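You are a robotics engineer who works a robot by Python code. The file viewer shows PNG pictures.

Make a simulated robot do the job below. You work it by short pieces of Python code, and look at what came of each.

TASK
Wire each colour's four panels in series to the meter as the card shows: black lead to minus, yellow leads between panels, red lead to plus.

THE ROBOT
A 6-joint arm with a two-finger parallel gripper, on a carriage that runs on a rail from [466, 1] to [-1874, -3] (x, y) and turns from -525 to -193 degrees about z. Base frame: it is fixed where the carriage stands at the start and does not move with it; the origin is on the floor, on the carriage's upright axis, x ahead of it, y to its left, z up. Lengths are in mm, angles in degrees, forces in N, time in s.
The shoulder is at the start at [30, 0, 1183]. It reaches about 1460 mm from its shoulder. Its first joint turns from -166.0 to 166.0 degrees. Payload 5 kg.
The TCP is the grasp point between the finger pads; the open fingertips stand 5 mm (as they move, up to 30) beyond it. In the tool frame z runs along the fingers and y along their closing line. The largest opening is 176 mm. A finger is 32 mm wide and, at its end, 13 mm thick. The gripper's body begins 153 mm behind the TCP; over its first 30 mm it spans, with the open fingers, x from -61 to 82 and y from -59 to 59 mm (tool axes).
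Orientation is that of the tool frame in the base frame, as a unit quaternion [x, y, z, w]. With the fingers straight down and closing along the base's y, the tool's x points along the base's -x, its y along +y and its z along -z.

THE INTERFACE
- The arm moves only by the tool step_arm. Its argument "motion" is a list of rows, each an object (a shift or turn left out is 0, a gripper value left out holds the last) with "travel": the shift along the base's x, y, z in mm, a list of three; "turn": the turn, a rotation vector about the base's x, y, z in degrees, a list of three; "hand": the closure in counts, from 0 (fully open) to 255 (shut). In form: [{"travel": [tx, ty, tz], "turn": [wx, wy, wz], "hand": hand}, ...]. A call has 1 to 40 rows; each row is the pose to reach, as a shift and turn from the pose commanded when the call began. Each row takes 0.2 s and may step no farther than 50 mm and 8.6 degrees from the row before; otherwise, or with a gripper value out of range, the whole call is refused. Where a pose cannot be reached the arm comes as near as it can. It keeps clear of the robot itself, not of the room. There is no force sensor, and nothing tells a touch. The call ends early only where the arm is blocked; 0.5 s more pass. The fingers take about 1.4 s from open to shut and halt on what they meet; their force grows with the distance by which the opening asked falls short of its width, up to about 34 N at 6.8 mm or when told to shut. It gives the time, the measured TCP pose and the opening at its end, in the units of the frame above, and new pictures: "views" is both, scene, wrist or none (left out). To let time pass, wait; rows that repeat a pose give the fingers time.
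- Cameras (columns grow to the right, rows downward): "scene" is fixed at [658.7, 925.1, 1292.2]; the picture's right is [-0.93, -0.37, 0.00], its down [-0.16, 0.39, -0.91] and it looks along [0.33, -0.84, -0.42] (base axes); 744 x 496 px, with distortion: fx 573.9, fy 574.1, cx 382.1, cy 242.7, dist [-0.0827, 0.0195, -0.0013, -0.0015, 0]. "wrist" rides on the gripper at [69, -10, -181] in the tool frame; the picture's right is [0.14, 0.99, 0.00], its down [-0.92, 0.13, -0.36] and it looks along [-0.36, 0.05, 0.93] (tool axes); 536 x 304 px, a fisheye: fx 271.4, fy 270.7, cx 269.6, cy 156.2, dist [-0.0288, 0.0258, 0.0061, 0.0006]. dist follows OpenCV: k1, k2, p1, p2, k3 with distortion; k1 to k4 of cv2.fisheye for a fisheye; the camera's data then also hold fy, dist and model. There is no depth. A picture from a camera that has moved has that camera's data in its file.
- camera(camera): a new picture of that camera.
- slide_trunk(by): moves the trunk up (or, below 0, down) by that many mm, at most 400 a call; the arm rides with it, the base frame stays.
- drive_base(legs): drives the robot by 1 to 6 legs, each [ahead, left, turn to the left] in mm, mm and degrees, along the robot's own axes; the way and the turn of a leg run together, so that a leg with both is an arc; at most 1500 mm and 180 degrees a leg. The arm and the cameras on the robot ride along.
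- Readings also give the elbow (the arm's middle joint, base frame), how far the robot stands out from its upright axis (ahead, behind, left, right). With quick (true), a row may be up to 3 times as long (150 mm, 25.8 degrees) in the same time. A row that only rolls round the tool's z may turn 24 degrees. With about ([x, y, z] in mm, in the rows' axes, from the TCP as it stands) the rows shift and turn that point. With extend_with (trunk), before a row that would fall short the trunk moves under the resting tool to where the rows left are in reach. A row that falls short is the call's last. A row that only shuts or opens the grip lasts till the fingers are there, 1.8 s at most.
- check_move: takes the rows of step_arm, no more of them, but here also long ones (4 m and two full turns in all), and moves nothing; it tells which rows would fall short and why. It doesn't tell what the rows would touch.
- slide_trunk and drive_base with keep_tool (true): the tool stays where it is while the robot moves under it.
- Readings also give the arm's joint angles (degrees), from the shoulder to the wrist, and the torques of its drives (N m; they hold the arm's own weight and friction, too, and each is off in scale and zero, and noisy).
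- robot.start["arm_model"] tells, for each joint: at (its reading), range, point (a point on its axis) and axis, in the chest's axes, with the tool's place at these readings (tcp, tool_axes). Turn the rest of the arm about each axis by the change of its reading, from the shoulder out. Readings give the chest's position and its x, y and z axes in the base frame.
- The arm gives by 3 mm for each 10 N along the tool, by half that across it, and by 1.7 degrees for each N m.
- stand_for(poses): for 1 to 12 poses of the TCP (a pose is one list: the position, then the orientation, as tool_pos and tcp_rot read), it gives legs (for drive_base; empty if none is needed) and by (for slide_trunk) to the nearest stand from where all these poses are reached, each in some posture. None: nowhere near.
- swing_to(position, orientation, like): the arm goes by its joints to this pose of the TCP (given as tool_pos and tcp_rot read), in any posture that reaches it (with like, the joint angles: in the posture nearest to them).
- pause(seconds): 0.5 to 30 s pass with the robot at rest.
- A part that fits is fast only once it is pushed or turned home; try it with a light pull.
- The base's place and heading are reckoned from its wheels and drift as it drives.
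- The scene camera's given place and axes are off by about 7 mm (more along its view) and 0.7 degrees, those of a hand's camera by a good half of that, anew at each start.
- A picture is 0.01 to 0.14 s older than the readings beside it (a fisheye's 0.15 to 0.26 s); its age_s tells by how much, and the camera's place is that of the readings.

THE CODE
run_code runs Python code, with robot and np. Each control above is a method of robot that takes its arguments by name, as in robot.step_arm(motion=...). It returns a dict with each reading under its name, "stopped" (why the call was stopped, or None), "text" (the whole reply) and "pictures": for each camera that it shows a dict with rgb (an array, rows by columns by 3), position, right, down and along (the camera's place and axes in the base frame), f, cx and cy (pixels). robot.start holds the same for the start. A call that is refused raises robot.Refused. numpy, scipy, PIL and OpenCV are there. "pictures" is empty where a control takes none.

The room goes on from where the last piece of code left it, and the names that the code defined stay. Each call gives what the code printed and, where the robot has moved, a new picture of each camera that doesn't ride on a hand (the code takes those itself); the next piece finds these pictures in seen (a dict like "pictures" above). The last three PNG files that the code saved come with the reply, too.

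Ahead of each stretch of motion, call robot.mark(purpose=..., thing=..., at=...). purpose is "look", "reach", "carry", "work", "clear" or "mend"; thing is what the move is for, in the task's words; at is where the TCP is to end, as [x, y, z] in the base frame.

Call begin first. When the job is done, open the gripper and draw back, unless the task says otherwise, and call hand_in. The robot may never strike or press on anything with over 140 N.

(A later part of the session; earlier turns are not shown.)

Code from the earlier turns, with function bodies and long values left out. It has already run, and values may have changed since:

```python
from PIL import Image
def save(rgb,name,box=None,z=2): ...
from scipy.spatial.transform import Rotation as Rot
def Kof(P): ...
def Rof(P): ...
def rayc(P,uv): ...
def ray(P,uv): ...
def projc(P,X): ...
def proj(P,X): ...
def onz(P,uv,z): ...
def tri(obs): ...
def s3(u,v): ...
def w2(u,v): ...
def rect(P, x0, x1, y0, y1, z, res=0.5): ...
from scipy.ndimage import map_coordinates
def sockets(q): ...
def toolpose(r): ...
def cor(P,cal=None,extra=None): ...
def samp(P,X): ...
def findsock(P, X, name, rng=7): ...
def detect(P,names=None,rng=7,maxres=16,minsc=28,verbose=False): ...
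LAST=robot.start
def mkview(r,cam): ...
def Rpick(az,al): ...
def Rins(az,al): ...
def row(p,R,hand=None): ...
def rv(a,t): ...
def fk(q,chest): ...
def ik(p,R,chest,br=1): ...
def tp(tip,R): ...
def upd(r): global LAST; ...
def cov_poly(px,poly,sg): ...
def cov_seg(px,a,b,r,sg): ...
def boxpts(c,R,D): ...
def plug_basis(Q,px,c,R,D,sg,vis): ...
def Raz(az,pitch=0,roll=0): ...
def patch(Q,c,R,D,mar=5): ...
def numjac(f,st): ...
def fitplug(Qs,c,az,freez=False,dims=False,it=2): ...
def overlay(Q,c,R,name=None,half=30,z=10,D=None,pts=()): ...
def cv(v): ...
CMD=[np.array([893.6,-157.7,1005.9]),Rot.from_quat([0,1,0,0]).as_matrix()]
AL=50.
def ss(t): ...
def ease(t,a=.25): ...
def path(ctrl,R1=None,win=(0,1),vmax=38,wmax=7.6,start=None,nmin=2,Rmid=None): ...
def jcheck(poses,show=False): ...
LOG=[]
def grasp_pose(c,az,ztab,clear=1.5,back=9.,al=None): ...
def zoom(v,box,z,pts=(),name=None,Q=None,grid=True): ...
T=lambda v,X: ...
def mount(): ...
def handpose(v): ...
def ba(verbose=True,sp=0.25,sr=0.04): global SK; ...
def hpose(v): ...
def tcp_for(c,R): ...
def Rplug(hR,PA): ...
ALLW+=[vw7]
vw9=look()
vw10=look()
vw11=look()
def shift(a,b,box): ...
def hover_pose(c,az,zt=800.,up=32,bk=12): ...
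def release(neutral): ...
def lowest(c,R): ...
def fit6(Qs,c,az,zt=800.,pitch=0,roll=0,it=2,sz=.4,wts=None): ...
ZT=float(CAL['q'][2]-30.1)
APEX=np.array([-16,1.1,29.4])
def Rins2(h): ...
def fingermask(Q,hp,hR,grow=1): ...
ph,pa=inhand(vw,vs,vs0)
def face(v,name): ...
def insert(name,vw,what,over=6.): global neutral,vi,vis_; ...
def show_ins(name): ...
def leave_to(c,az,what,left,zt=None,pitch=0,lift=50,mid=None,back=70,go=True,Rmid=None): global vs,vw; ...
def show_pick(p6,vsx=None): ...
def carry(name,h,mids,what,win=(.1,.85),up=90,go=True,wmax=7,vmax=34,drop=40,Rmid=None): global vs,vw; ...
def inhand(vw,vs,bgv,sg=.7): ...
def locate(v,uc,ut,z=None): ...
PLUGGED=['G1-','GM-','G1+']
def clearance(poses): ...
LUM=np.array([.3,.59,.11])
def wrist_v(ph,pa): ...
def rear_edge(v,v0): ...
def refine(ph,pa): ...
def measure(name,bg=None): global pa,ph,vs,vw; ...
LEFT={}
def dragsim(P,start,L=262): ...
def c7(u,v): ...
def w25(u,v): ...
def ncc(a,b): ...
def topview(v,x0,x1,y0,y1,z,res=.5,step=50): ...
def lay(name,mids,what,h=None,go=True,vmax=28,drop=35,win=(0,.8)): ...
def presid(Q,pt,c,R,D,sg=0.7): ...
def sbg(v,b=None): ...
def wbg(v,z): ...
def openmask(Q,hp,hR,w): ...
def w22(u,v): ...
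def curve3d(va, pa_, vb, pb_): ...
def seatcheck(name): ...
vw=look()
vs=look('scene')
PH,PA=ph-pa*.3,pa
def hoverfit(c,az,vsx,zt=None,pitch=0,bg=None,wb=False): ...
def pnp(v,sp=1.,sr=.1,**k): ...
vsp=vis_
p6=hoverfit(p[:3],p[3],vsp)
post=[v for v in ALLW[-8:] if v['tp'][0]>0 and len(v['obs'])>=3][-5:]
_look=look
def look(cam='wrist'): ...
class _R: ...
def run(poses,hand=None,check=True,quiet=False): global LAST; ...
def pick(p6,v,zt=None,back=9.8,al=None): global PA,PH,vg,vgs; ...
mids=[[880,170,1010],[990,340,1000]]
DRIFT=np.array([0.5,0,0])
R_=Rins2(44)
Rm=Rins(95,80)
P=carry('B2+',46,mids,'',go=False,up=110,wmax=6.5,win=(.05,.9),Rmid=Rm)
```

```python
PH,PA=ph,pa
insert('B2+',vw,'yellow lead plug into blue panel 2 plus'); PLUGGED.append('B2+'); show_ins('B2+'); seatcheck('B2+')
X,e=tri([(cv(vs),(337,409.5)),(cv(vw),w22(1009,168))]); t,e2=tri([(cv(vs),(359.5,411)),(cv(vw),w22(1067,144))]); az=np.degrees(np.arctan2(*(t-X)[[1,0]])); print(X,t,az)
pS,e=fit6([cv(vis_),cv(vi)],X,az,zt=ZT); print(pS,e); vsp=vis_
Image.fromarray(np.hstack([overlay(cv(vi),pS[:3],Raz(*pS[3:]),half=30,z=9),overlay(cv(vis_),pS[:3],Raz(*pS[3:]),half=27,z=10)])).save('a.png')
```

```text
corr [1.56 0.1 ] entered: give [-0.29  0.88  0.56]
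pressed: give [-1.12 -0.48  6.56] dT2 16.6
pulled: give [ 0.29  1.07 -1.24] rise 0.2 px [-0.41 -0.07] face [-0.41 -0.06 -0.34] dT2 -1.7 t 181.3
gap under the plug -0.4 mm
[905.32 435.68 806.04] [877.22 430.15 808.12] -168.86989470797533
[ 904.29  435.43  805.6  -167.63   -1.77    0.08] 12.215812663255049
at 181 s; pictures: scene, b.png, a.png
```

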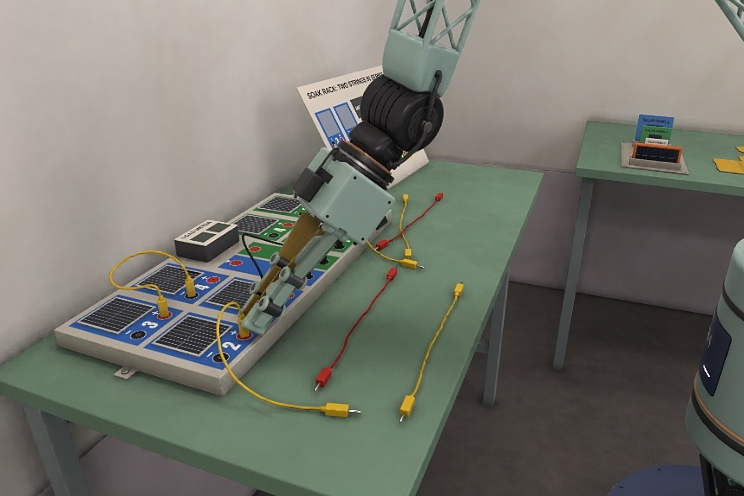

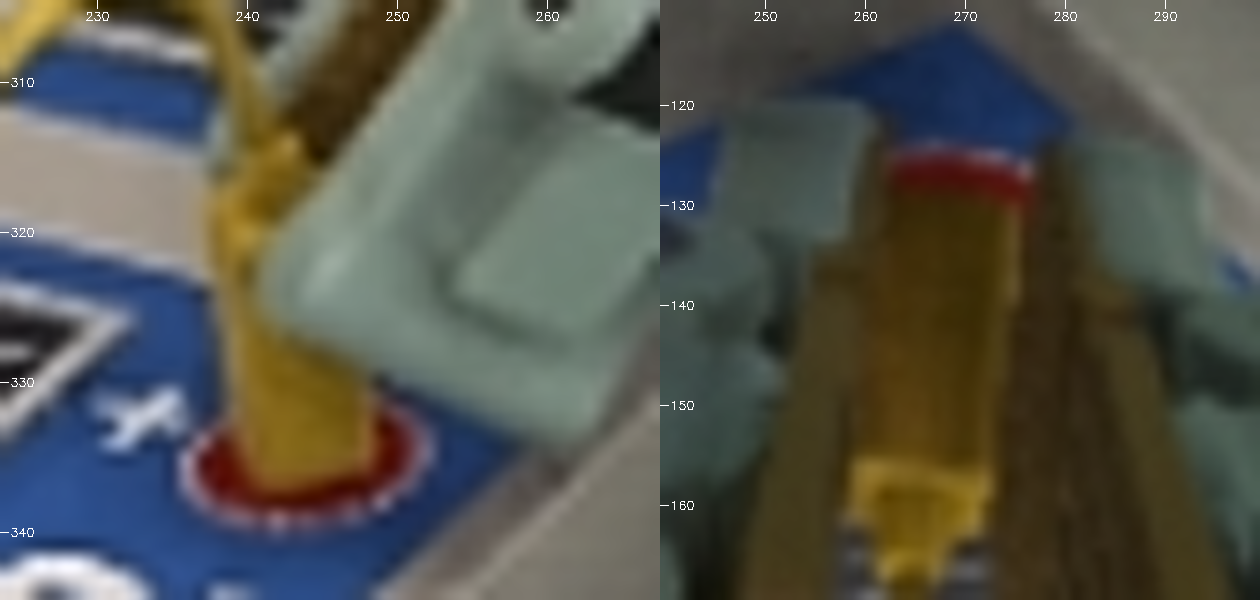

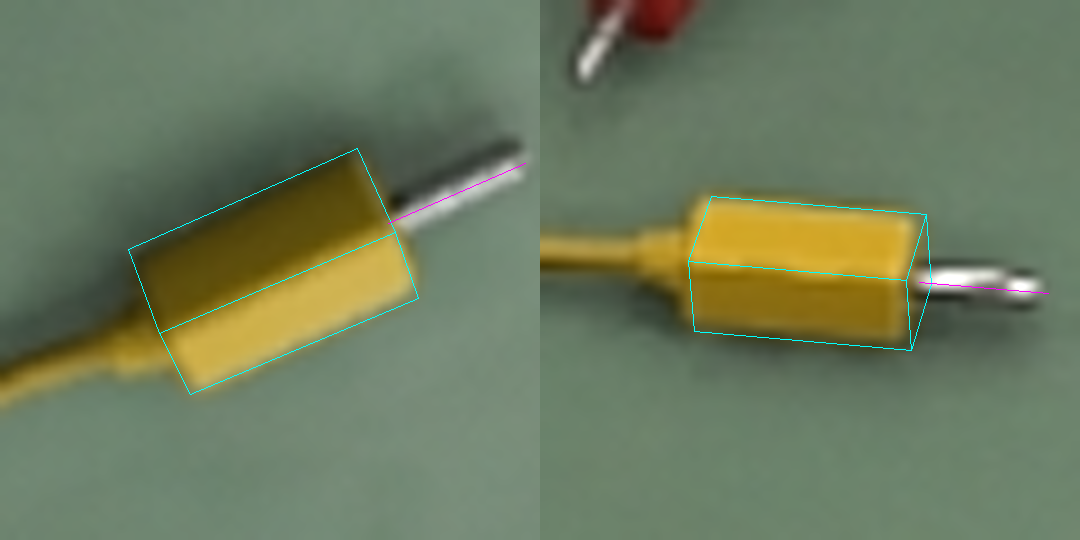

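```python
OPEN=217
for Rm in (None,Rins(70,75),Rins(85,70)):
    P=leave_to(pS[:3],pS[3],'','',go=False,lift=45,Rmid=Rm); print(); clearance(P[2:])
```

```text
rows 18 min [ -29.56   31.89   62.23    7.38   13.61 -160.3 ] max [-17.12  64.07 124.81 135.3  103.34  13.98] step [ 1.3   4.22  5.05 37.69  8.85 41.41]
[1079.24  367.94  861.42];[1067.76  358.03  884.79];[1055.2   353.72  903.77];[1048.49  353.78  908.41];[1042.01  354.99  910.97];[1034.87  357.47  912.67];[1027.08  361.19  913.46];[1018.67  366.06  913.32];[1009.69  371.98  912.22];[1000.21  378.78  910.14];[990.34 386.28 907.04];[980.19 394.27 902.92];[969.92 402.46 897.76];[959.69 410.56 891.55];[949.12 419.   883.52];[934.49 432.06 864.97];[925.5  439.42 839.87];[923.63 439.67 830.77];
{'B1-': 31, 'B2+': 47}
rows 19 min [ -29.56   31.65   62.32    5.15   16.25 -160.3 ] max [-17.12  64.07 124.83 135.3  103.17  13.99] step [ 1.8   3.25  4.83 35.    8.45 34.88]
[1079.21  367.91  861.47];[1067.64  357.96  885.03];[1051.97  355.54  906.9 ];[1042.03  358.44  912.92];[1032.4   362.95  915.97];[1023.03  368.56  916.84];[1014.03  374.68  916.03];[1005.39  380.93  914.01];[997.07 387.08 911.13];[989.04 393.01 907.64];[981.3  398.63 903.72];[973.81 403.92 899.49];[966.6  408.84 895.06];[959.66 413.4  890.49];[952.78 417.91 885.53];[945.1  423.46 878.76];[934.69 432.01 865.14];[925.51 439.42 839.94];[923.63 439.67 830.77];
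{'B1-': 33, 'B2+': 50}
rows 20 min [ -29.56   32.02   62.32    6.08   19.33 -160.3 ] max [-16.68  64.07 124.83 135.3  103.17  13.99] step [ 1.92  2.9   4.72 29.96  7.79 28.17]
[1079.19  367.9   861.51];[1067.56  357.91  885.18];[1052.55  356.05  906.17];[1042.7   359.11  912.6 ];[1032.73  363.68  916.35];[1022.79  369.53  917.84];[1013.45  375.89  917.35];[1004.84  382.21  915.47];[996.86 388.23 912.68];[989.38 393.85 909.31];[982.3  399.05 905.56];[975.56 403.83 901.58];[969.1  408.21 897.45];[962.92 412.21 893.25];[956.97 415.85 889.  ];[950.86 419.74 884.21];[943.98 424.59 877.72];[934.67 432.06 865.13];[925.52 439.41 839.98];[923.63 439.67 830.77];
{'B1-': 31, 'B2+': 49}
at 181 s; pictures: none, as the robot has not moved
```

```python
leave_to(pS[:3],pS[3],'yellow lead, second plug','yellow lead plug in blue panel 2 plus',lift=45,Rmid=Rins(88,70))
p6=hoverfit(pS[:3],pS[3],vsp)
```

```text
rows 21 min [ -29.56   32.13   62.24    6.     19.82 -160.3 ] max [-16.62  64.07 124.76 135.3  103.27  13.98] step [ 1.85  2.73  4.53 27.92  7.39 25.4 ]
t 187.1 pos [935.4, 442.9, 861.3] err [-0.41  1.68 -0.63] [-0.11  0.23 -0.05] w 25.7 stop None
pnp 1 [-0.37  0.13 -0.61 -0.01 -0.03 -0.  ] rms 0.01
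[ 905.16  435.26  805.29 -165.18   -0.1    -0.03] 10.6 hand-cmd [ 0.61  0.48 -1.17]
at 187 s; pictures: scene, a.png, b.png
```

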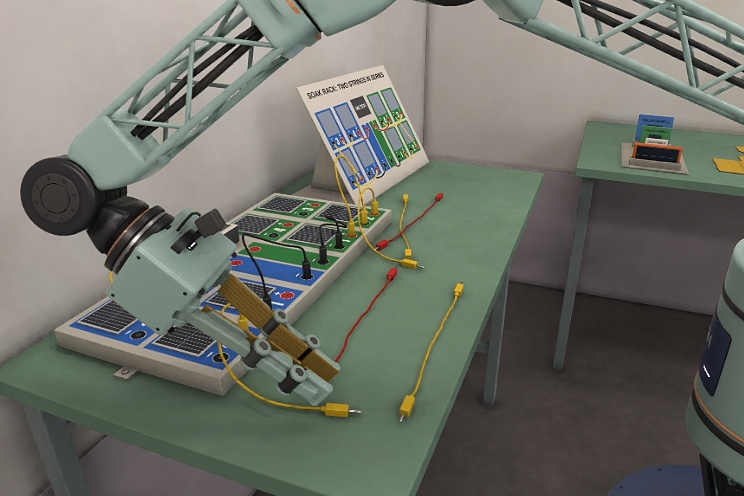

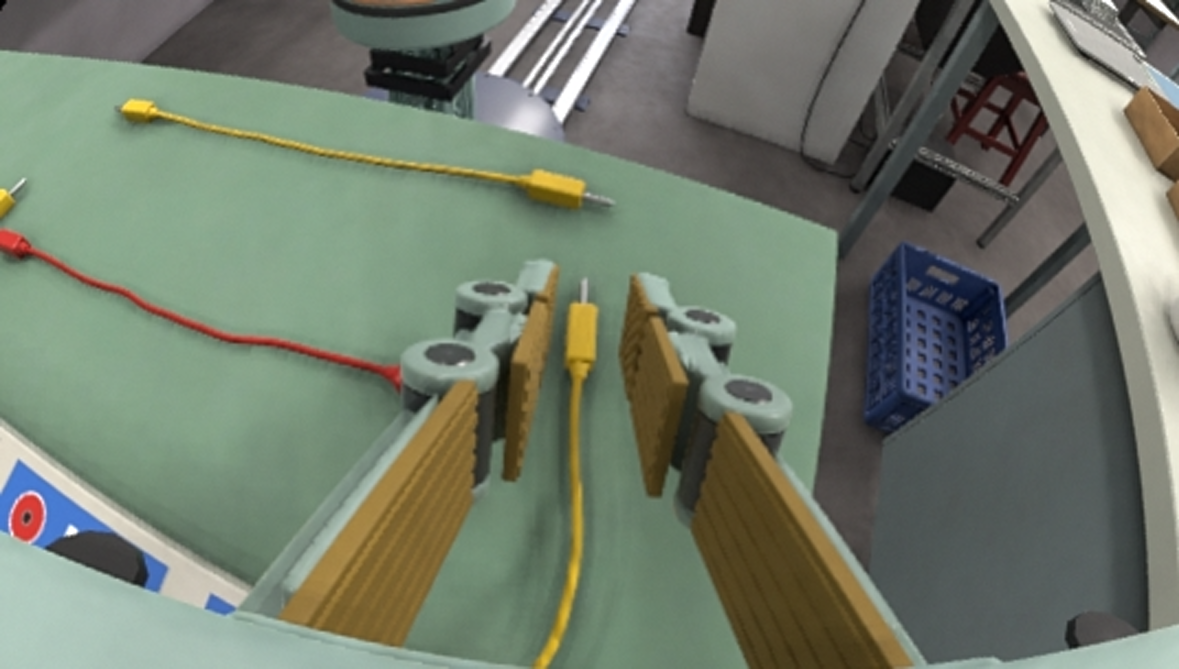

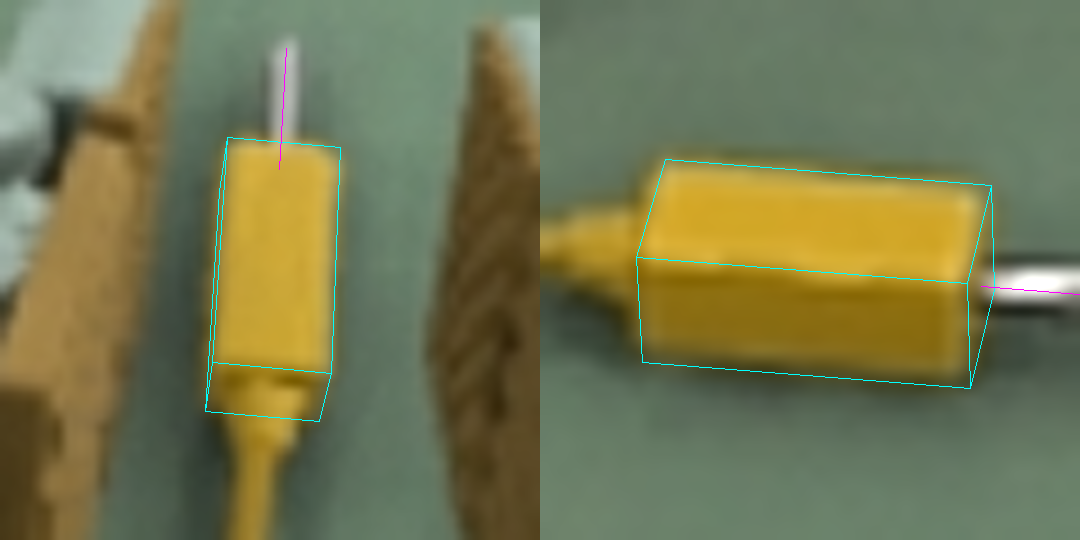

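```python
p6[4]=0; p6[2]=805.6; pick(p6,vw); BG=vsp
mids=[[960,465,930],[1130,470,950]]
for Rm in (None,Rins(-30,90)):
    P=carry('B3-',-8,mids,'',go=False,up=70,wmax=6.5,Rmid=Rm); print(); clearance(P)
```

```text
t 189.1 pos [926.1, 440.7, 831.1] err [-0.15  1.26 -1.57] [-0.03  0.34 -0.37] w 12.0 stop None
PH [-6.2   1.05 34.46] alpha 50.0 n 0 off [ 0.49  0.39 -0.72] [ 0.12  0.76 -0.22]
rows 19 min [-36.27  40.27  63.81 -81.52  25.96  12.14] max [-30.3   65.6   99.48  12.4  101.28 115.5 ] step [ 0.96  3.35  3.08 18.22  6.41 19.3 ]
[904. 435. 814.];[906. 437. 839.];[918. 442. 864.];[931. 446. 875.];[944. 449. 882.];[960. 451. 889.];[977. 453. 894.];[996. 454. 899.];[1017.  455.  904.];[1039.  455.  907.];[1061.  454.  910.];[1084.  453.  911.];[1106.  451.  912.];[1128.  448.  912.];[1148.  444.  911.];[1172.  440.  907.];[1202.  431.  895.];[1217.  426.  876.];[1219.  425.  868.];
{'B3+': 28, 'B2+': 63}
rows 20 min [-36.49  40.17  63.81 -81.52  25.96  12.14] max [-29.94  65.6   99.41  12.59 101.28 115.5 ] step [ 1.08  3.    3.1  17.31  5.83 14.13]
[904. 435. 814.];[906. 437. 839.];[916. 442. 862.];[926. 446. 871.];[935. 448. 877.];[947. 451. 883.];[960. 452. 888.];[975. 454. 893.];[992. 455. 898.];[1012.  455.  902.];[1033.  455.  906.];[1055.  454.  909.];[1079.  452.  911.];[1102.  449.  912.];[1126.  447.  912.];[1147.  443.  911.];[1172.  439.  908.];[1202.  431.  895.];[1217.  426.  876.];[1219.  425.  868.];
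{'B3+': 28, 'B2+': 63}
at 189 s; pictures: scene
```

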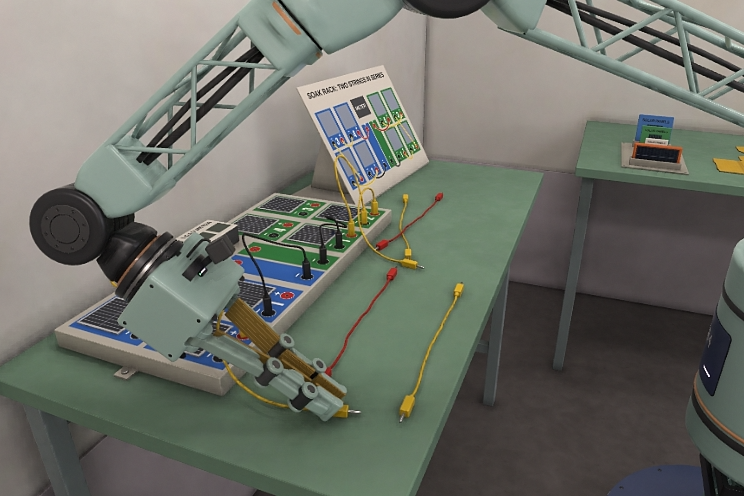

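```python
mids=[[930,520,960],[1150,545,990]]
carry('B3-',-8,mids,'yellow lead plug to blue panel 3 minus',up=80,wmax=6.5,win=(.05,.8))
```

```text
rows 20 min [-39.03  39.51  64.1  -81.52  25.96  12.15] max [-30.3   65.6   98.44  12.4  100.41 115.5 ] step [ 1.87  3.91  3.03 16.64  5.85 17.22]
t 193.6 pos [1191.9, 428.9, 888.9] err [-0.09  1.2  -1.18] [-0.07  0.16  0.16] w 12.0 stop None
pnp 4 [ 0.62  1.   -0.92 -0.02 -0.09  0.02] rms 0.05
in-hand shift (h, axis, pitch) [-0.18  0.05 -0.04] rms 4.3 npx 34
rear edge 156.1 15 axis shift -0.32
tip-sock [-2.57  0.34  8.19] [-0. -0. -1.] hand-cmd [-2.18  0.34 -0.47] ph [-6.24  1.1  34.14]
at 194 s; pictures: scene, c.png, a.png
```

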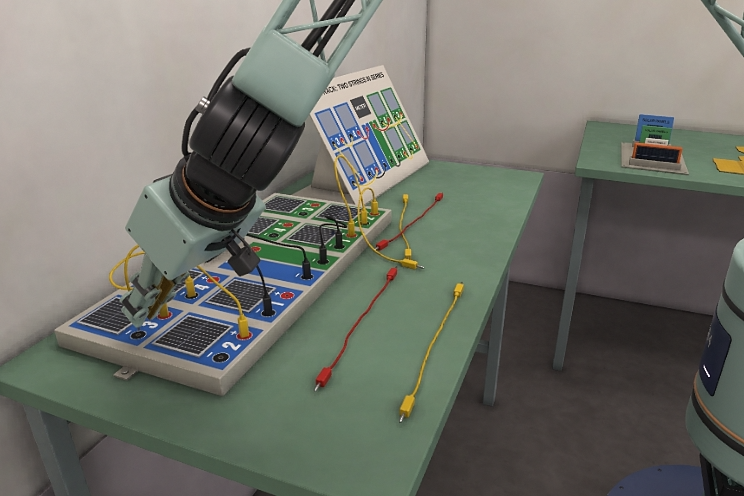

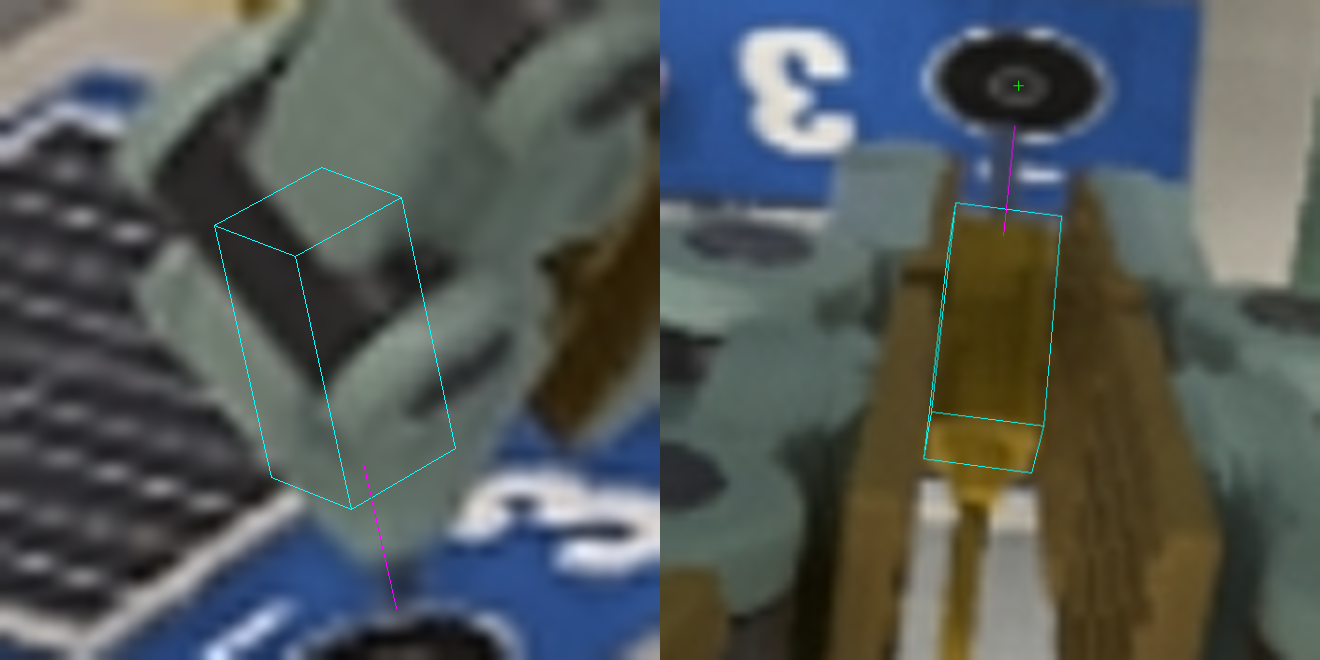

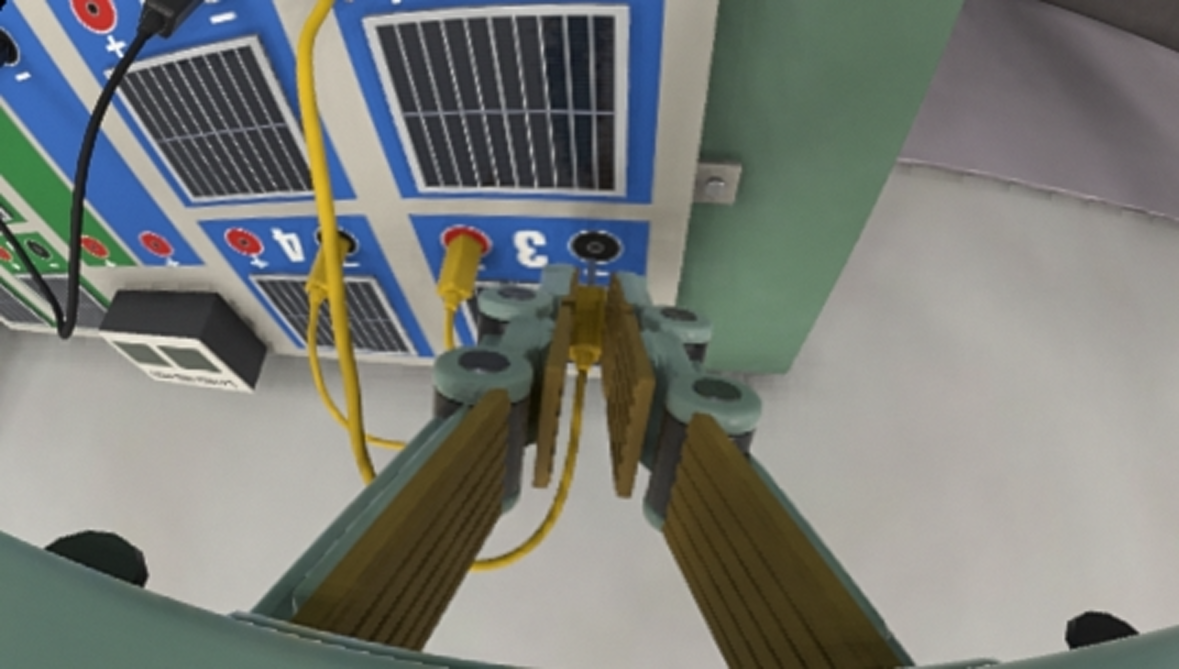

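```python
PH,PA=ph,pa; PH[1]=.8
insert('B3-',vw,'yellow lead plug into blue panel 3 minus'); PLUGGED.append('B3-'); show_ins('B3-'); seatcheck('B3-')
save(vi['rgb'],'a.png',None,2.2)
```

```text
corr [ 2.6  -0.05] entered: give [ 0.95 -0.02  0.64]
pressed: give [-1.34  0.94  4.64] dT2 12.9
pulled: give [ 0.24  0.42 -3.06] rise 0.3 px [ 0.18 -0.66] face [ 0.08 -0.05 -1.01] dT2 -5.1 t 196.5
gap under the plug -0.4 mm
at 197 s; pictures: scene, b.png, a.png
```

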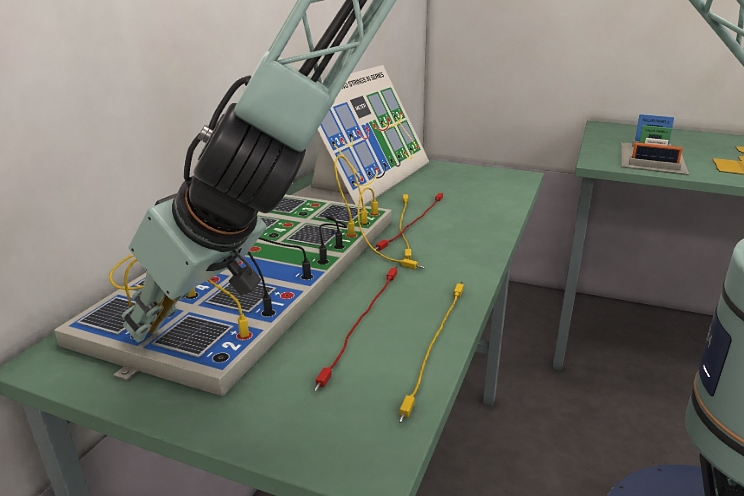

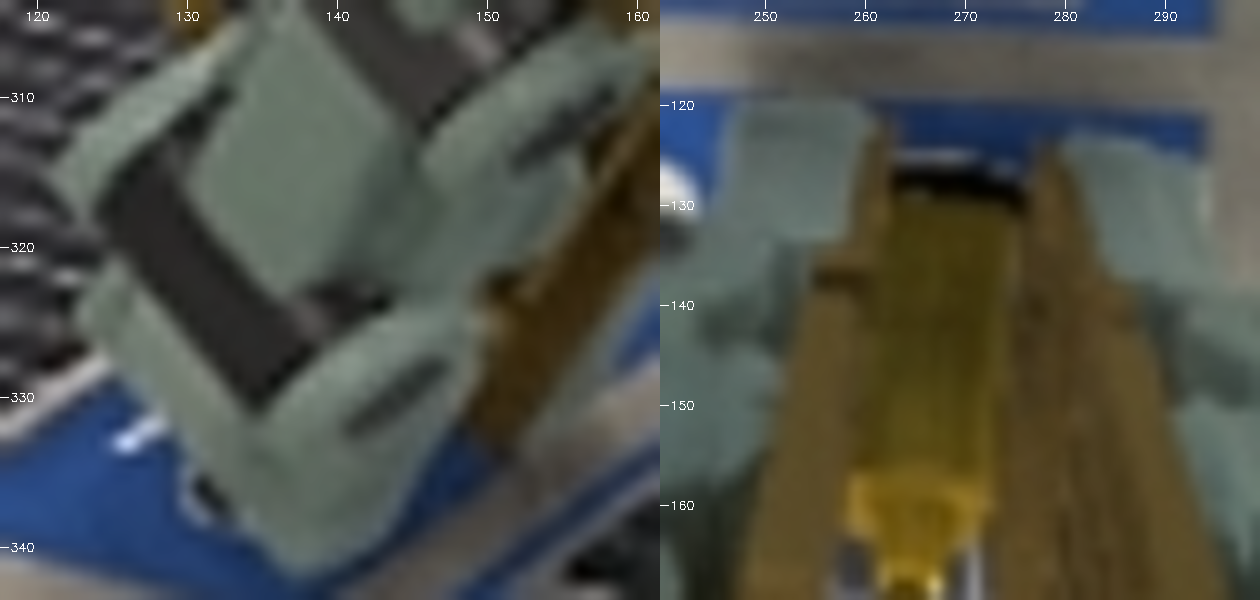

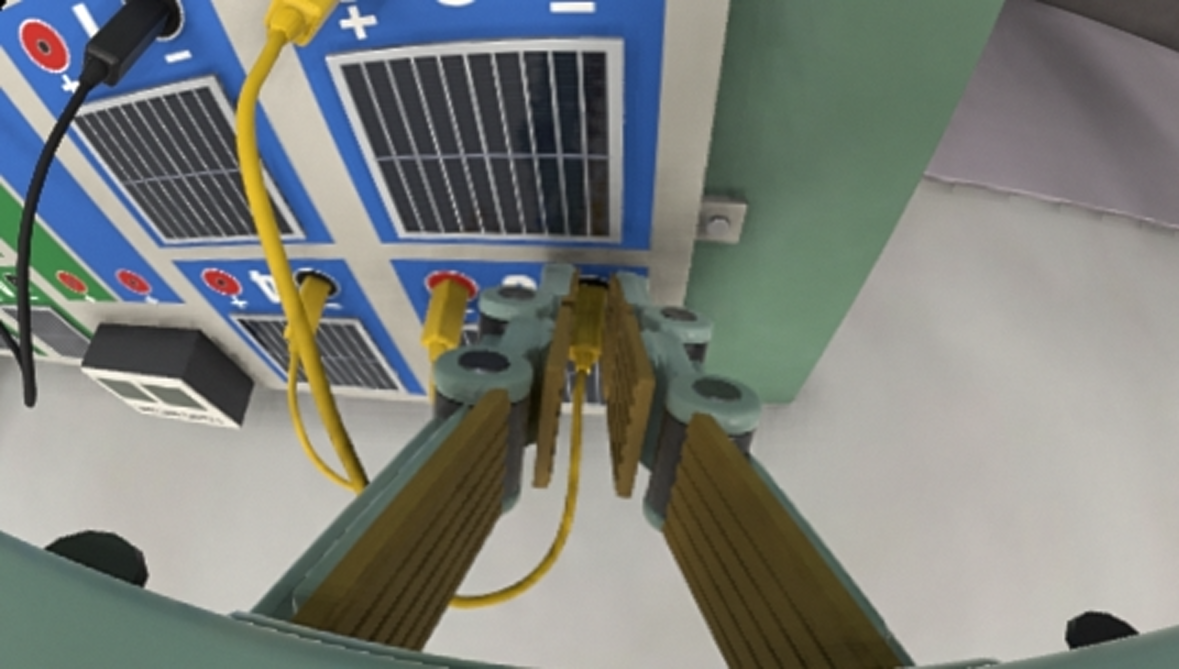

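```python
p=LEFT['Y3a']; OPEN=214; vsp=vis_
P=leave_to(p[:3],p[3],'','',go=False,lift=60,back=170,mid=[880,330,1000]); print(); clearance(P[2:])
leave_to(p[:3],p[3],'yellow lead plug','yellow lead plug in blue panel 3 minus',lift=60,back=170,mid=[880,330,1000])
p6=hoverfit(p[:3],p[3],vsp)
```

```text
rows 26 min [-38.33  31.04  98.28 -86.4   25.5  -18.53] max [-34.3   47.8  122.36 -29.54  63.95 120.7 ] step [ 1.07  3.02  2.87 10.25  3.21 15.64]
[1219.94  425.2   860.78];[1203.22  427.43  882.35];[1180.92  429.56  911.17];[1157.42  429.55  939.09];[1130.89  426.07  963.16];[1108.58  420.35  975.84];[1092.34  414.62  981.23];[1076.95  407.87  984.13];[1061.    399.5   985.43];[1044.57  389.52  985.23];[1027.75  377.95  983.63];[1010.68  364.86  980.75];[993.51 350.33 976.7 ];[976.4  334.47 971.6 ];[959.55 317.43 965.56];[943.14 299.37 958.7 ];[927.36 280.49 951.11];[912.4  261.01 942.91];[898.44 241.19 934.17];[885.64 221.29 924.99];[874.15 201.63 915.42];[863.19 180.59 904.27];[851.28 153.51 887.13];[842.5  126.97 862.95];[839.81 113.25 839.59];[839.72 110.91 830.77];
{'B3+': 70, 'B3-': 60}
rows 26 min [-38.33  31.04  98.28 -86.4   25.5  -18.53] max [-34.3   47.8  122.36 -29.54  63.95 120.7 ] step [ 1.07  3.02  2.87 10.25  3.21 15.64]
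t 203.0 pos [838.8, 125.4, 859.7] err [-1.19  2.21 -2.23] [-0.67  0.02 -0.16] w 28.0 stop None
pnp 2 [-0.58  0.45 -0.77 -0.   -0.07 -0.04] rms 0.04
[842.36  91.38 804.98 -86.48  -0.12   0.15] 9.1 hand-cmd [-0.03  1.92 -1.19]
at 203 s; pictures: scene, a.png, b.png
```

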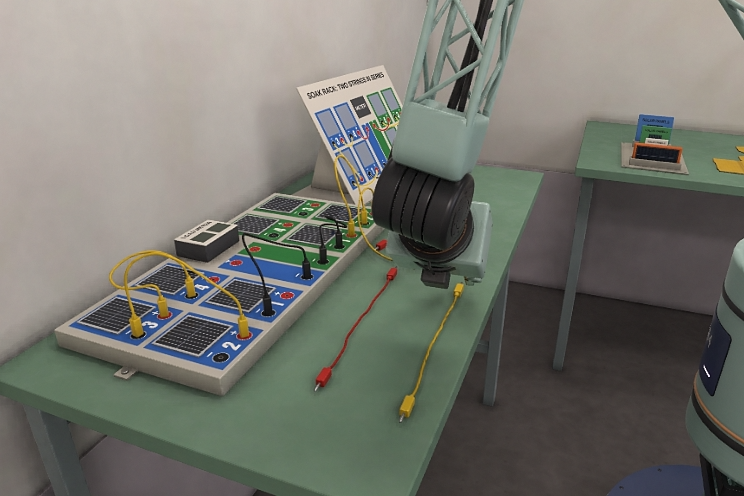

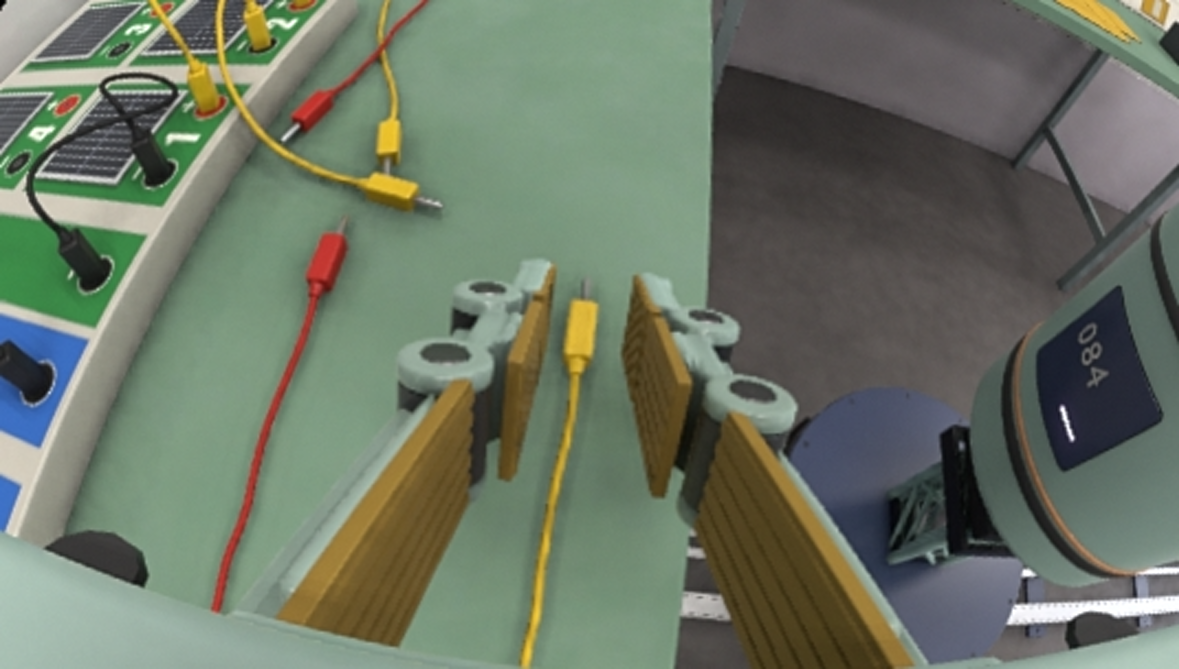

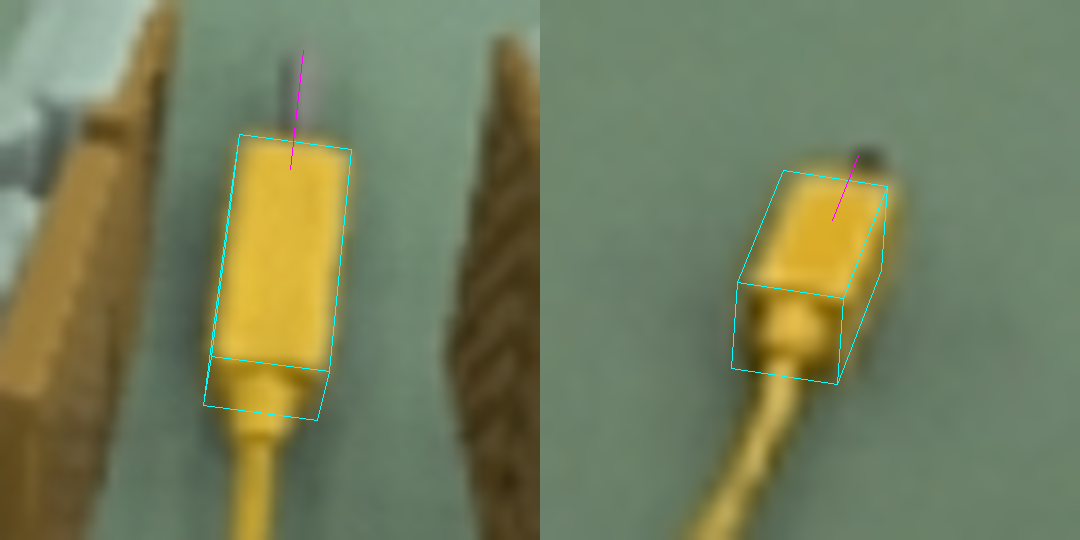

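```python
p6[4]=0; p6[2]=805.5; pick(p6,vw); BG=vsp
mids=[[850,150,940],[980,215,940]]
Rm=Rins(95,80)
P=carry('B1+',43,mids,'',go=False,up=80,wmax=6.5,win=(.05,.85),Rmid=Rm); print(); clearance(P)
R_=Rins2(43); print(ik(SK['B1+']+[0,0,8]-R_@PH,R_,np.array(LAST['chest position'])))
carry('B1+',43,mids,'yellow lead plug to blue panel 1 plus',up=80,wmax=6.5,win=(.05,.85),Rmid=Rm)
```

```text
t 205.1 pos [840.9, 114.5, 831.0] err [-1.22  2.6  -1.65] [-0.34 -0.    0.14] w 12.1 stop None
PH [-5.7   1.05 34.87] alpha 50.0 n 2 off [-0.02  1.54 -0.73] [-1.85  2.45 -0.62]
rows 21 min [ -35.6    24.11  122.71  -51.4    20.49 -157.86] max [ -6.39  46.4  129.96 126.44  57.66 -11.  ] step [ 2.78  4.69  1.78 16.39  4.52 12.11]
[842.  89. 814.];[843.  91. 839.];[845.  98. 859.];[848. 105. 869.];[852. 113. 877.];[858. 121. 884.];[865. 130. 890.];[874. 140. 896.];[885. 150. 901.];[898. 161. 905.];[913. 171. 909.];[928. 182. 911.];[945. 192. 913.];[962. 201. 914.];[979. 210. 913.];[996. 217. 913.];[1013.  224.  911.];[1033.  232.  906.];[1061.  242.  894.];[1077.  248.  876.];[1079.  249.  868.];
{'GM-': 64, 'BM-': 15, 'B1-': 39}
[  -8.06   38.6   126.95  130.93   29.16 -162.95]
rows 21 min [ -35.6    24.11  122.71  -51.4    20.49 -157.86] max [ -6.39  46.4  129.96 126.44  57.66 -11.  ] step [ 2.78  4.69  1.78 16.39  4.52 12.11]
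t 209.8 pos [1059.0, 230.9, 890.5] err [-1.07  1.   -0.22] [-0.51  0.24 -0.08] w 12.1 stop None
pnp 5 [-0.07 -0.03 -1.7  -0.03 -0.06  0.12] rms 0.07
in-hand shift (h, axis, pitch) [-0.21 -0.05 -1.65] rms 15.2 npx 255
rear edge 155.0 16 axis shift 0.59
tip-sock [-2.07 -1.47  7.3 ] [-0.02 -0.03 -1.  ] hand-cmd [-1.47 -0.54 -0.48] ph [-5.48  1.1  35.39]
at 210 s; pictures: scene, c.png, a.png
```

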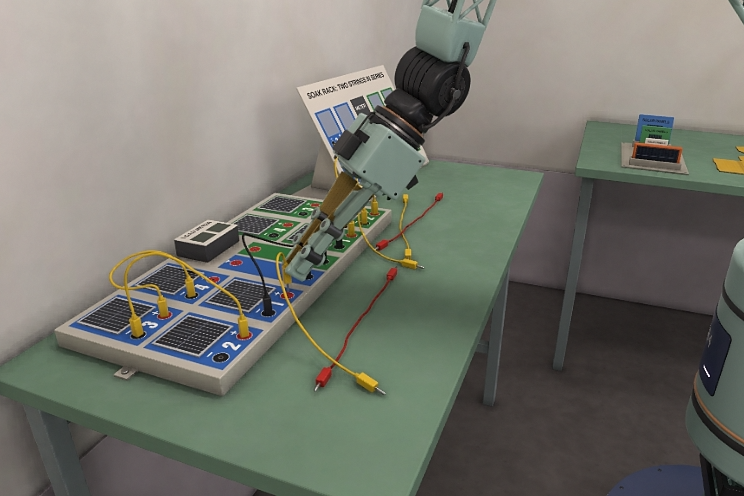

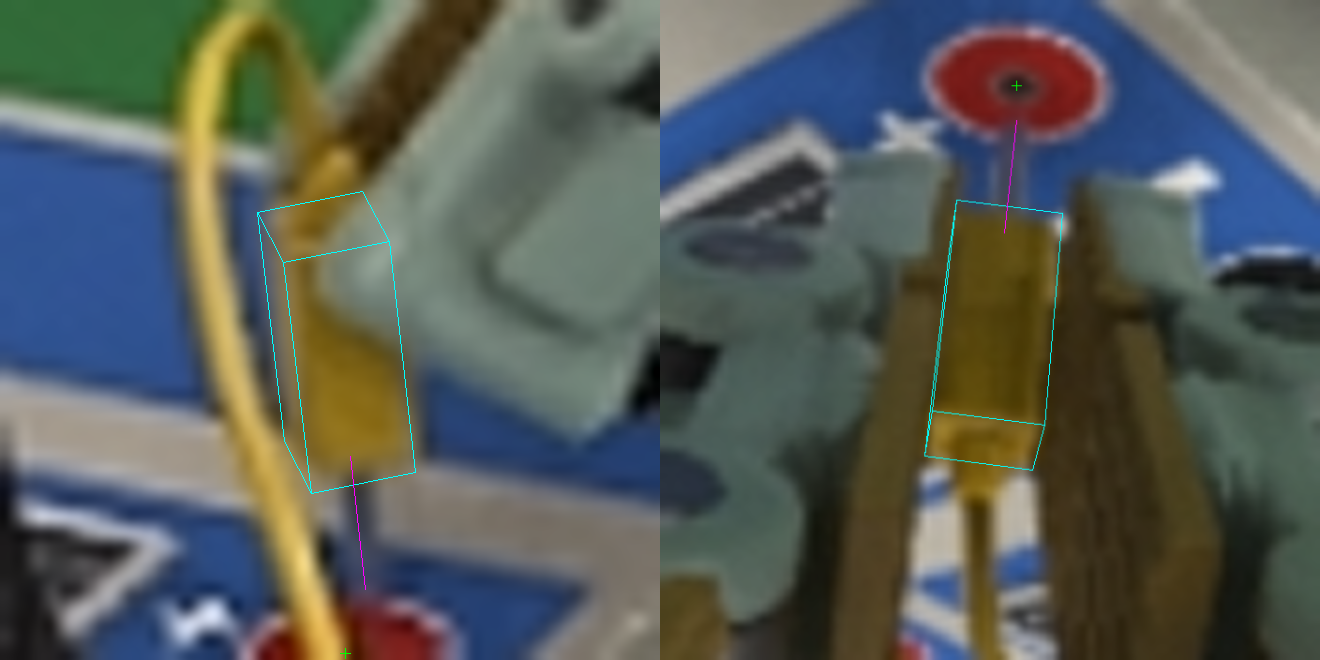

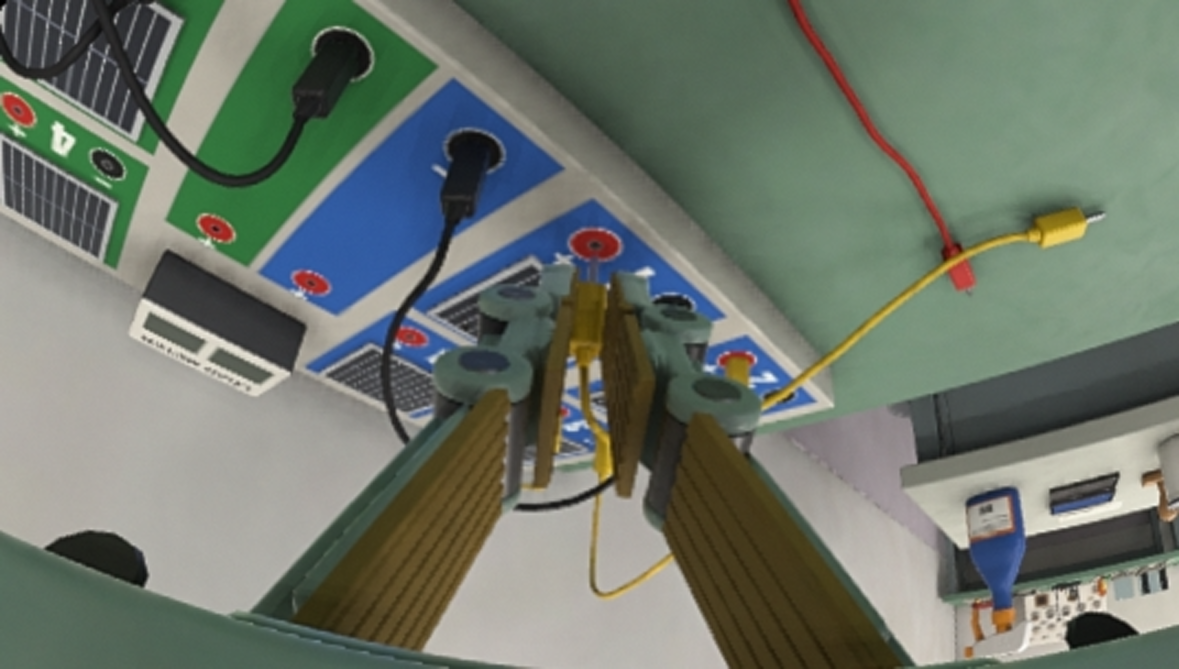

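```python
PH,PA=refine(PH+np.array([-PA[2],0,PA[0]])*-0.7,PA); PH[1]=1.0
insert('B1+',vw,'yellow lead plug into blue panel 1 plus'); PLUGGED.append('B1+'); show_ins('B1+'); seatcheck('B1+')
X,e=tri([(cv(vs),(367,382)),(cv(vw),w22(1060,228))]); t,e2=tri([(cv(vs),(384,393)),(cv(vw),w22(1104,215))]); az=np.degrees(np.arctan2(*(t-X)[[1,0]])); print(X,t,az)
pS,e=fit6([cv(vis_),cv(vi)],X,az,zt=ZT,it=3); print(pS,e); vsp=vis_
Image.fromarray(np.hstack([overlay(cv(vi),pS[:3],Raz(*pS[3:]),half=30,z=9),overlay(cv(vis_),pS[:3],Raz(*pS[3:]),half=27,z=10)])).save('a.png')
```

```text
rear edge 155.0 16 axis shift -0.32
corr [2.01 1.52] entered: give [-0.21  0.75  1.17]
pressed: give [-1.48 -0.77  5.27] dT2 12.2
pulled: give [-0.01  0.52 -2.43] rise 0.3 px [-0.26 -0.16] face [ 0.11 -0.11  0.82] dT2 -3.1 t 212.8
gap under the plug 0.8 mm
[889.95 375.79 808.19] [863.09 383.56 804.16] 163.86726703842356
[890.98 376.69 806.16 160.82  -0.19  -3.17] 12.239137341402715
at 213 s; pictures: scene, b.png, a.png
```

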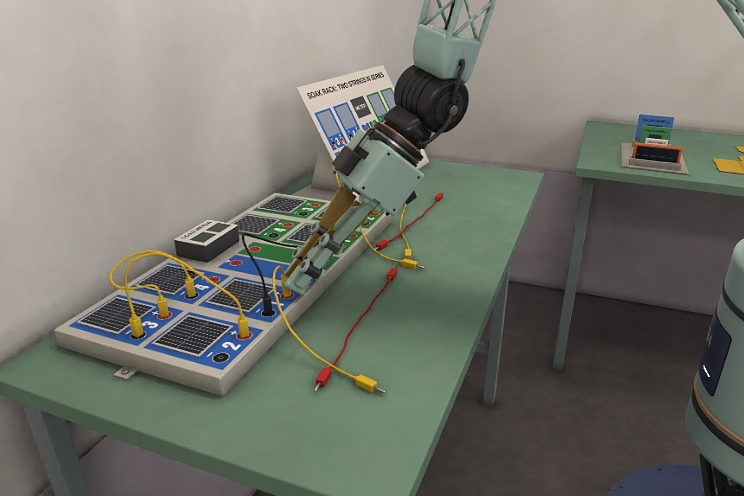

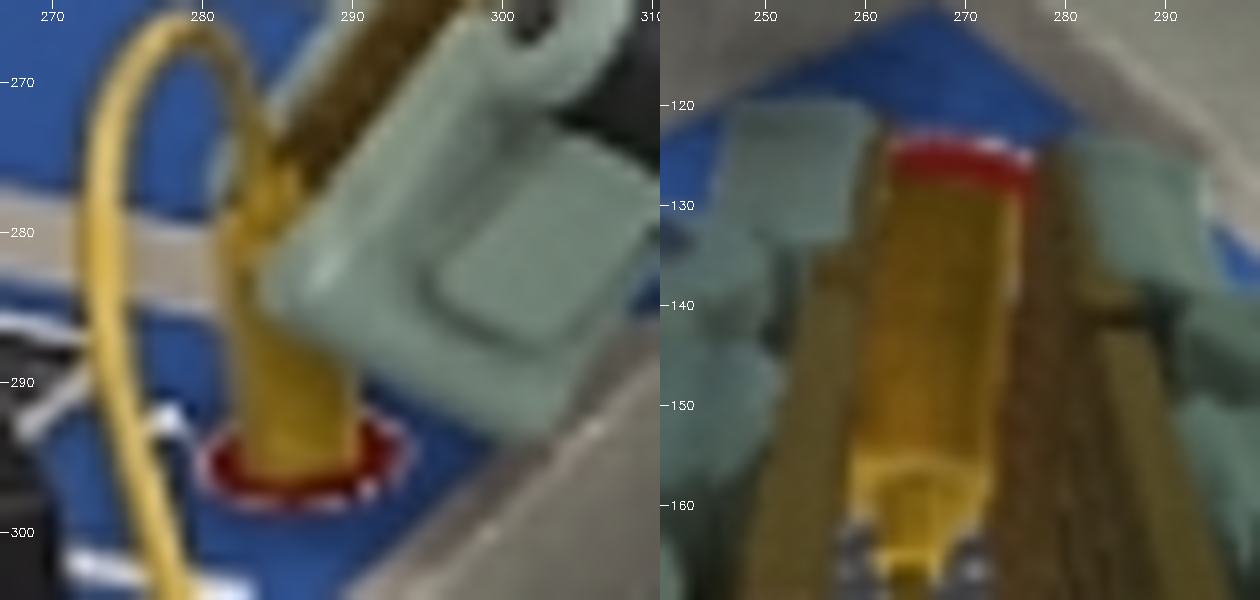

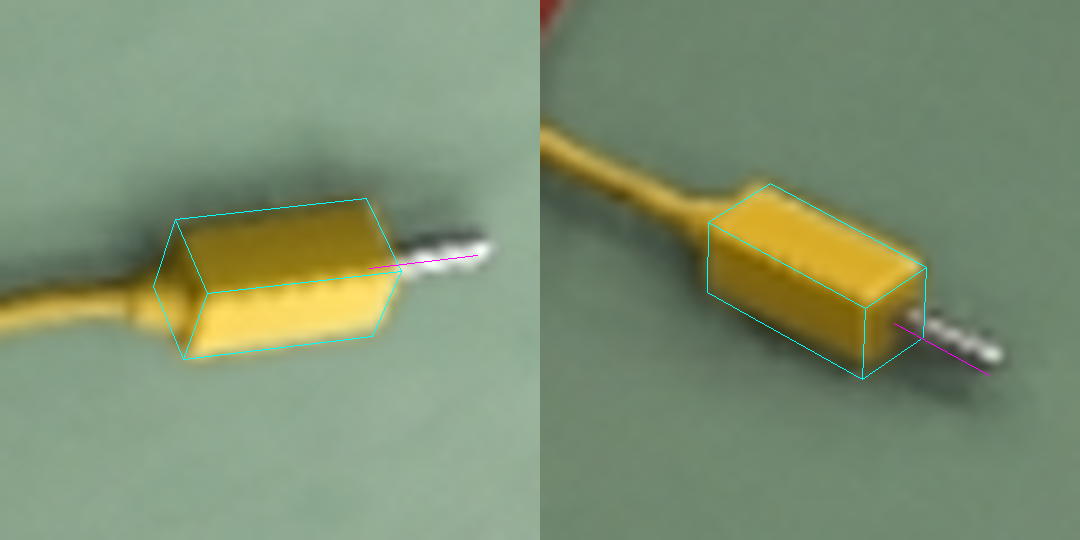

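```python
def ringrow(v):
    g=v['rgb'].astype(float)@LUM; vv=np.arange(120.5,128,.05); pr=np.mean([map_coordinates(g,[vv+k*.12+.015*k*k,269.3+k+0*vv],order=3) for k in np.arange(-4,4.1,1)],0)
    return vv[pr.argmax()]
def frontrow(v):
    g=v['rgb'].astype(float)[...,1]; vv=np.arange(ringrow(v)+2.5,133,.05); pr=np.mean([map_coordinates(g,[vv+k*.12,269+k+0*vv],order=3) for k in np.arange(-4,4.1,1)],0); return vv[np.gradient(pr).argmax()]
def seats():
    for v in [vw9,vw10,vw11]+ALLW:
        if abs(v['w']-12)>1: continue
        hp,hR=hpose(v) if 'ex' in v else handpose(v); f=hp+hR@np.array([2.5,1,44.5])
        for n,X in SK.items():
            if np.linalg.norm(f-X)<5:
                rr=ringrow(v); e,s_=rear_edge(v,156.2); print(n,'ring %.2f rear %.2f diff %.2f  front-ring %.2f'%(rr,e,e-rr,frontrow(v)-rr))
seats()
```

```text
G1- ring 124.75 rear 157.00 diff 32.25  front-ring 3.55
G1- ring 125.25 rear 157.10 diff 31.85  front-ring 3.45
G1- ring 125.20 rear 157.10 diff 31.90  front-ring 3.50
GM- ring 123.90 rear 155.20 diff 31.30  front-ring 3.25
G1+ ring 125.20 rear 156.50 diff 31.30  front-ring 4.00
G2- ring 123.90 rear 155.80 diff 31.90  front-ring 4.35
G2+ ring 125.00 rear 156.40 diff 31.40  front-ring 3.50
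BM- ring 123.10 rear 155.20 diff 32.10  front-ring 3.75
B1- ring 124.10 rear 156.00 diff 31.90  front-ring 3.50
B3+ ring 124.90 rear 159.60 diff 34.70  front-ring 4.05
B4- ring 123.45 rear 154.90 diff 31.45  front-ring 4.60
B2+ ring 124.55 rear 156.00 diff 31.45  front-ring 4.20
B3- ring 125.15 rear 156.70 diff 31.55  front-ring 4.00
B1+ ring 123.40 rear 155.00 diff 31.60  front-ring 4.05
at 213 s; pictures: none, as the robot has not moved
```

```python
OPEN=214
for az,al in ((162,50),(162,47),(155,50),(170,50)):
    R=Rpick(az,al); g=np.array([891,377,801])-Raz(az)[:,0]*9.8-R@APEX; print(az,al,ik(g,R,np.array(LAST['chest position'])),end=' '); clearance([(g,R)])
P=leave_to(pS[:3],162,'','',go=False,lift=50,Rmid=Rins(70,75),pitch=3); print(); clearance(P[2:])
```

```text
162 50 [-18.98  57.45  85.31  27.74  81.87  21.57] {'B1-': 29, 'B2+': 28, 'B1+': 51, 'bodyz': 61}
162 47 [-19.5   55.9   87.17  27.    78.66  21.9 ] {'B1-': 40, 'B2+': 38, 'B1+': 61}
155 50 [-17.29  56.15  88.95  31.77  78.28  23.14] {'B1-': 29, 'B2+': 30, 'B1+': 46, 'bodyz': 61}
170 50 [-21.01  58.83  81.5   23.31  85.65  19.25] {'B1-': 33, 'B2+': 26, 'B1+': 55, 'bodyz': 61}
rows 21 min [ -19.36   29.5    84.74   12.5    19.39 -161.66] max [ -7.15  54.45 128.79 129.9   83.8   23.18] step [ 2.03  3.29  4.01 30.77  6.65 32.37]
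[1080.07  249.73  861.77];[1068.11  240.8   885.11];[1051.44  240.47  907.87];[1040.31  245.47  914.72];[1029.47  252.54  918.37];[1019.24  260.78  919.61];[1009.79  269.3   919.11];[1001.02  277.71  917.46];[992.76 285.84 915.03];[984.94 293.63 912.06];[977.46 301.06 908.71];[970.3  308.13 905.08];[963.43 314.84 901.27];[956.84 321.19 897.31];[950.52 327.2  893.26];[944.41 332.97 889.08];[937.97 339.38 884.09];[930.72 347.1  877.29];[920.6  358.89 863.61];[911.67 369.38 839.74];[909.81 370.57 830.77];
{'BM-': 39, 'B1-': 65, 'B2+': 65, 'B1+': 49}
at 213 s; pictures: none, as the robot has not moved
```

```python
leave_to(pS[:3],162,'yellow lead, second plug','yellow lead plug in blue panel 1 plus',lift=50,Rmid=Rins(80,72),pitch=2.5)
p6=hoverfit(pS[:3],pS[3],vsp)
```

```text
rows 22 min [ -19.13   29.89   84.44   13.67   21.59 -161.67] max [ -7.02  54.7  128.77 129.9   84.31  23.12] step [ 2.03  2.98  4.04 27.82  6.2  27.7 ]
t 219.0 pos [918.7, 367.1, 860.2] err [-1.11  0.93 -2.23] [-0.05  0.29  0.06] w 27.8 stop None
[890.67 375.49 805.51 165.03   1.19  -2.61] 9.4 hand-cmd [-1.88  0.79  0.24]
at 219 s; pictures: scene, a.png, b.png
```

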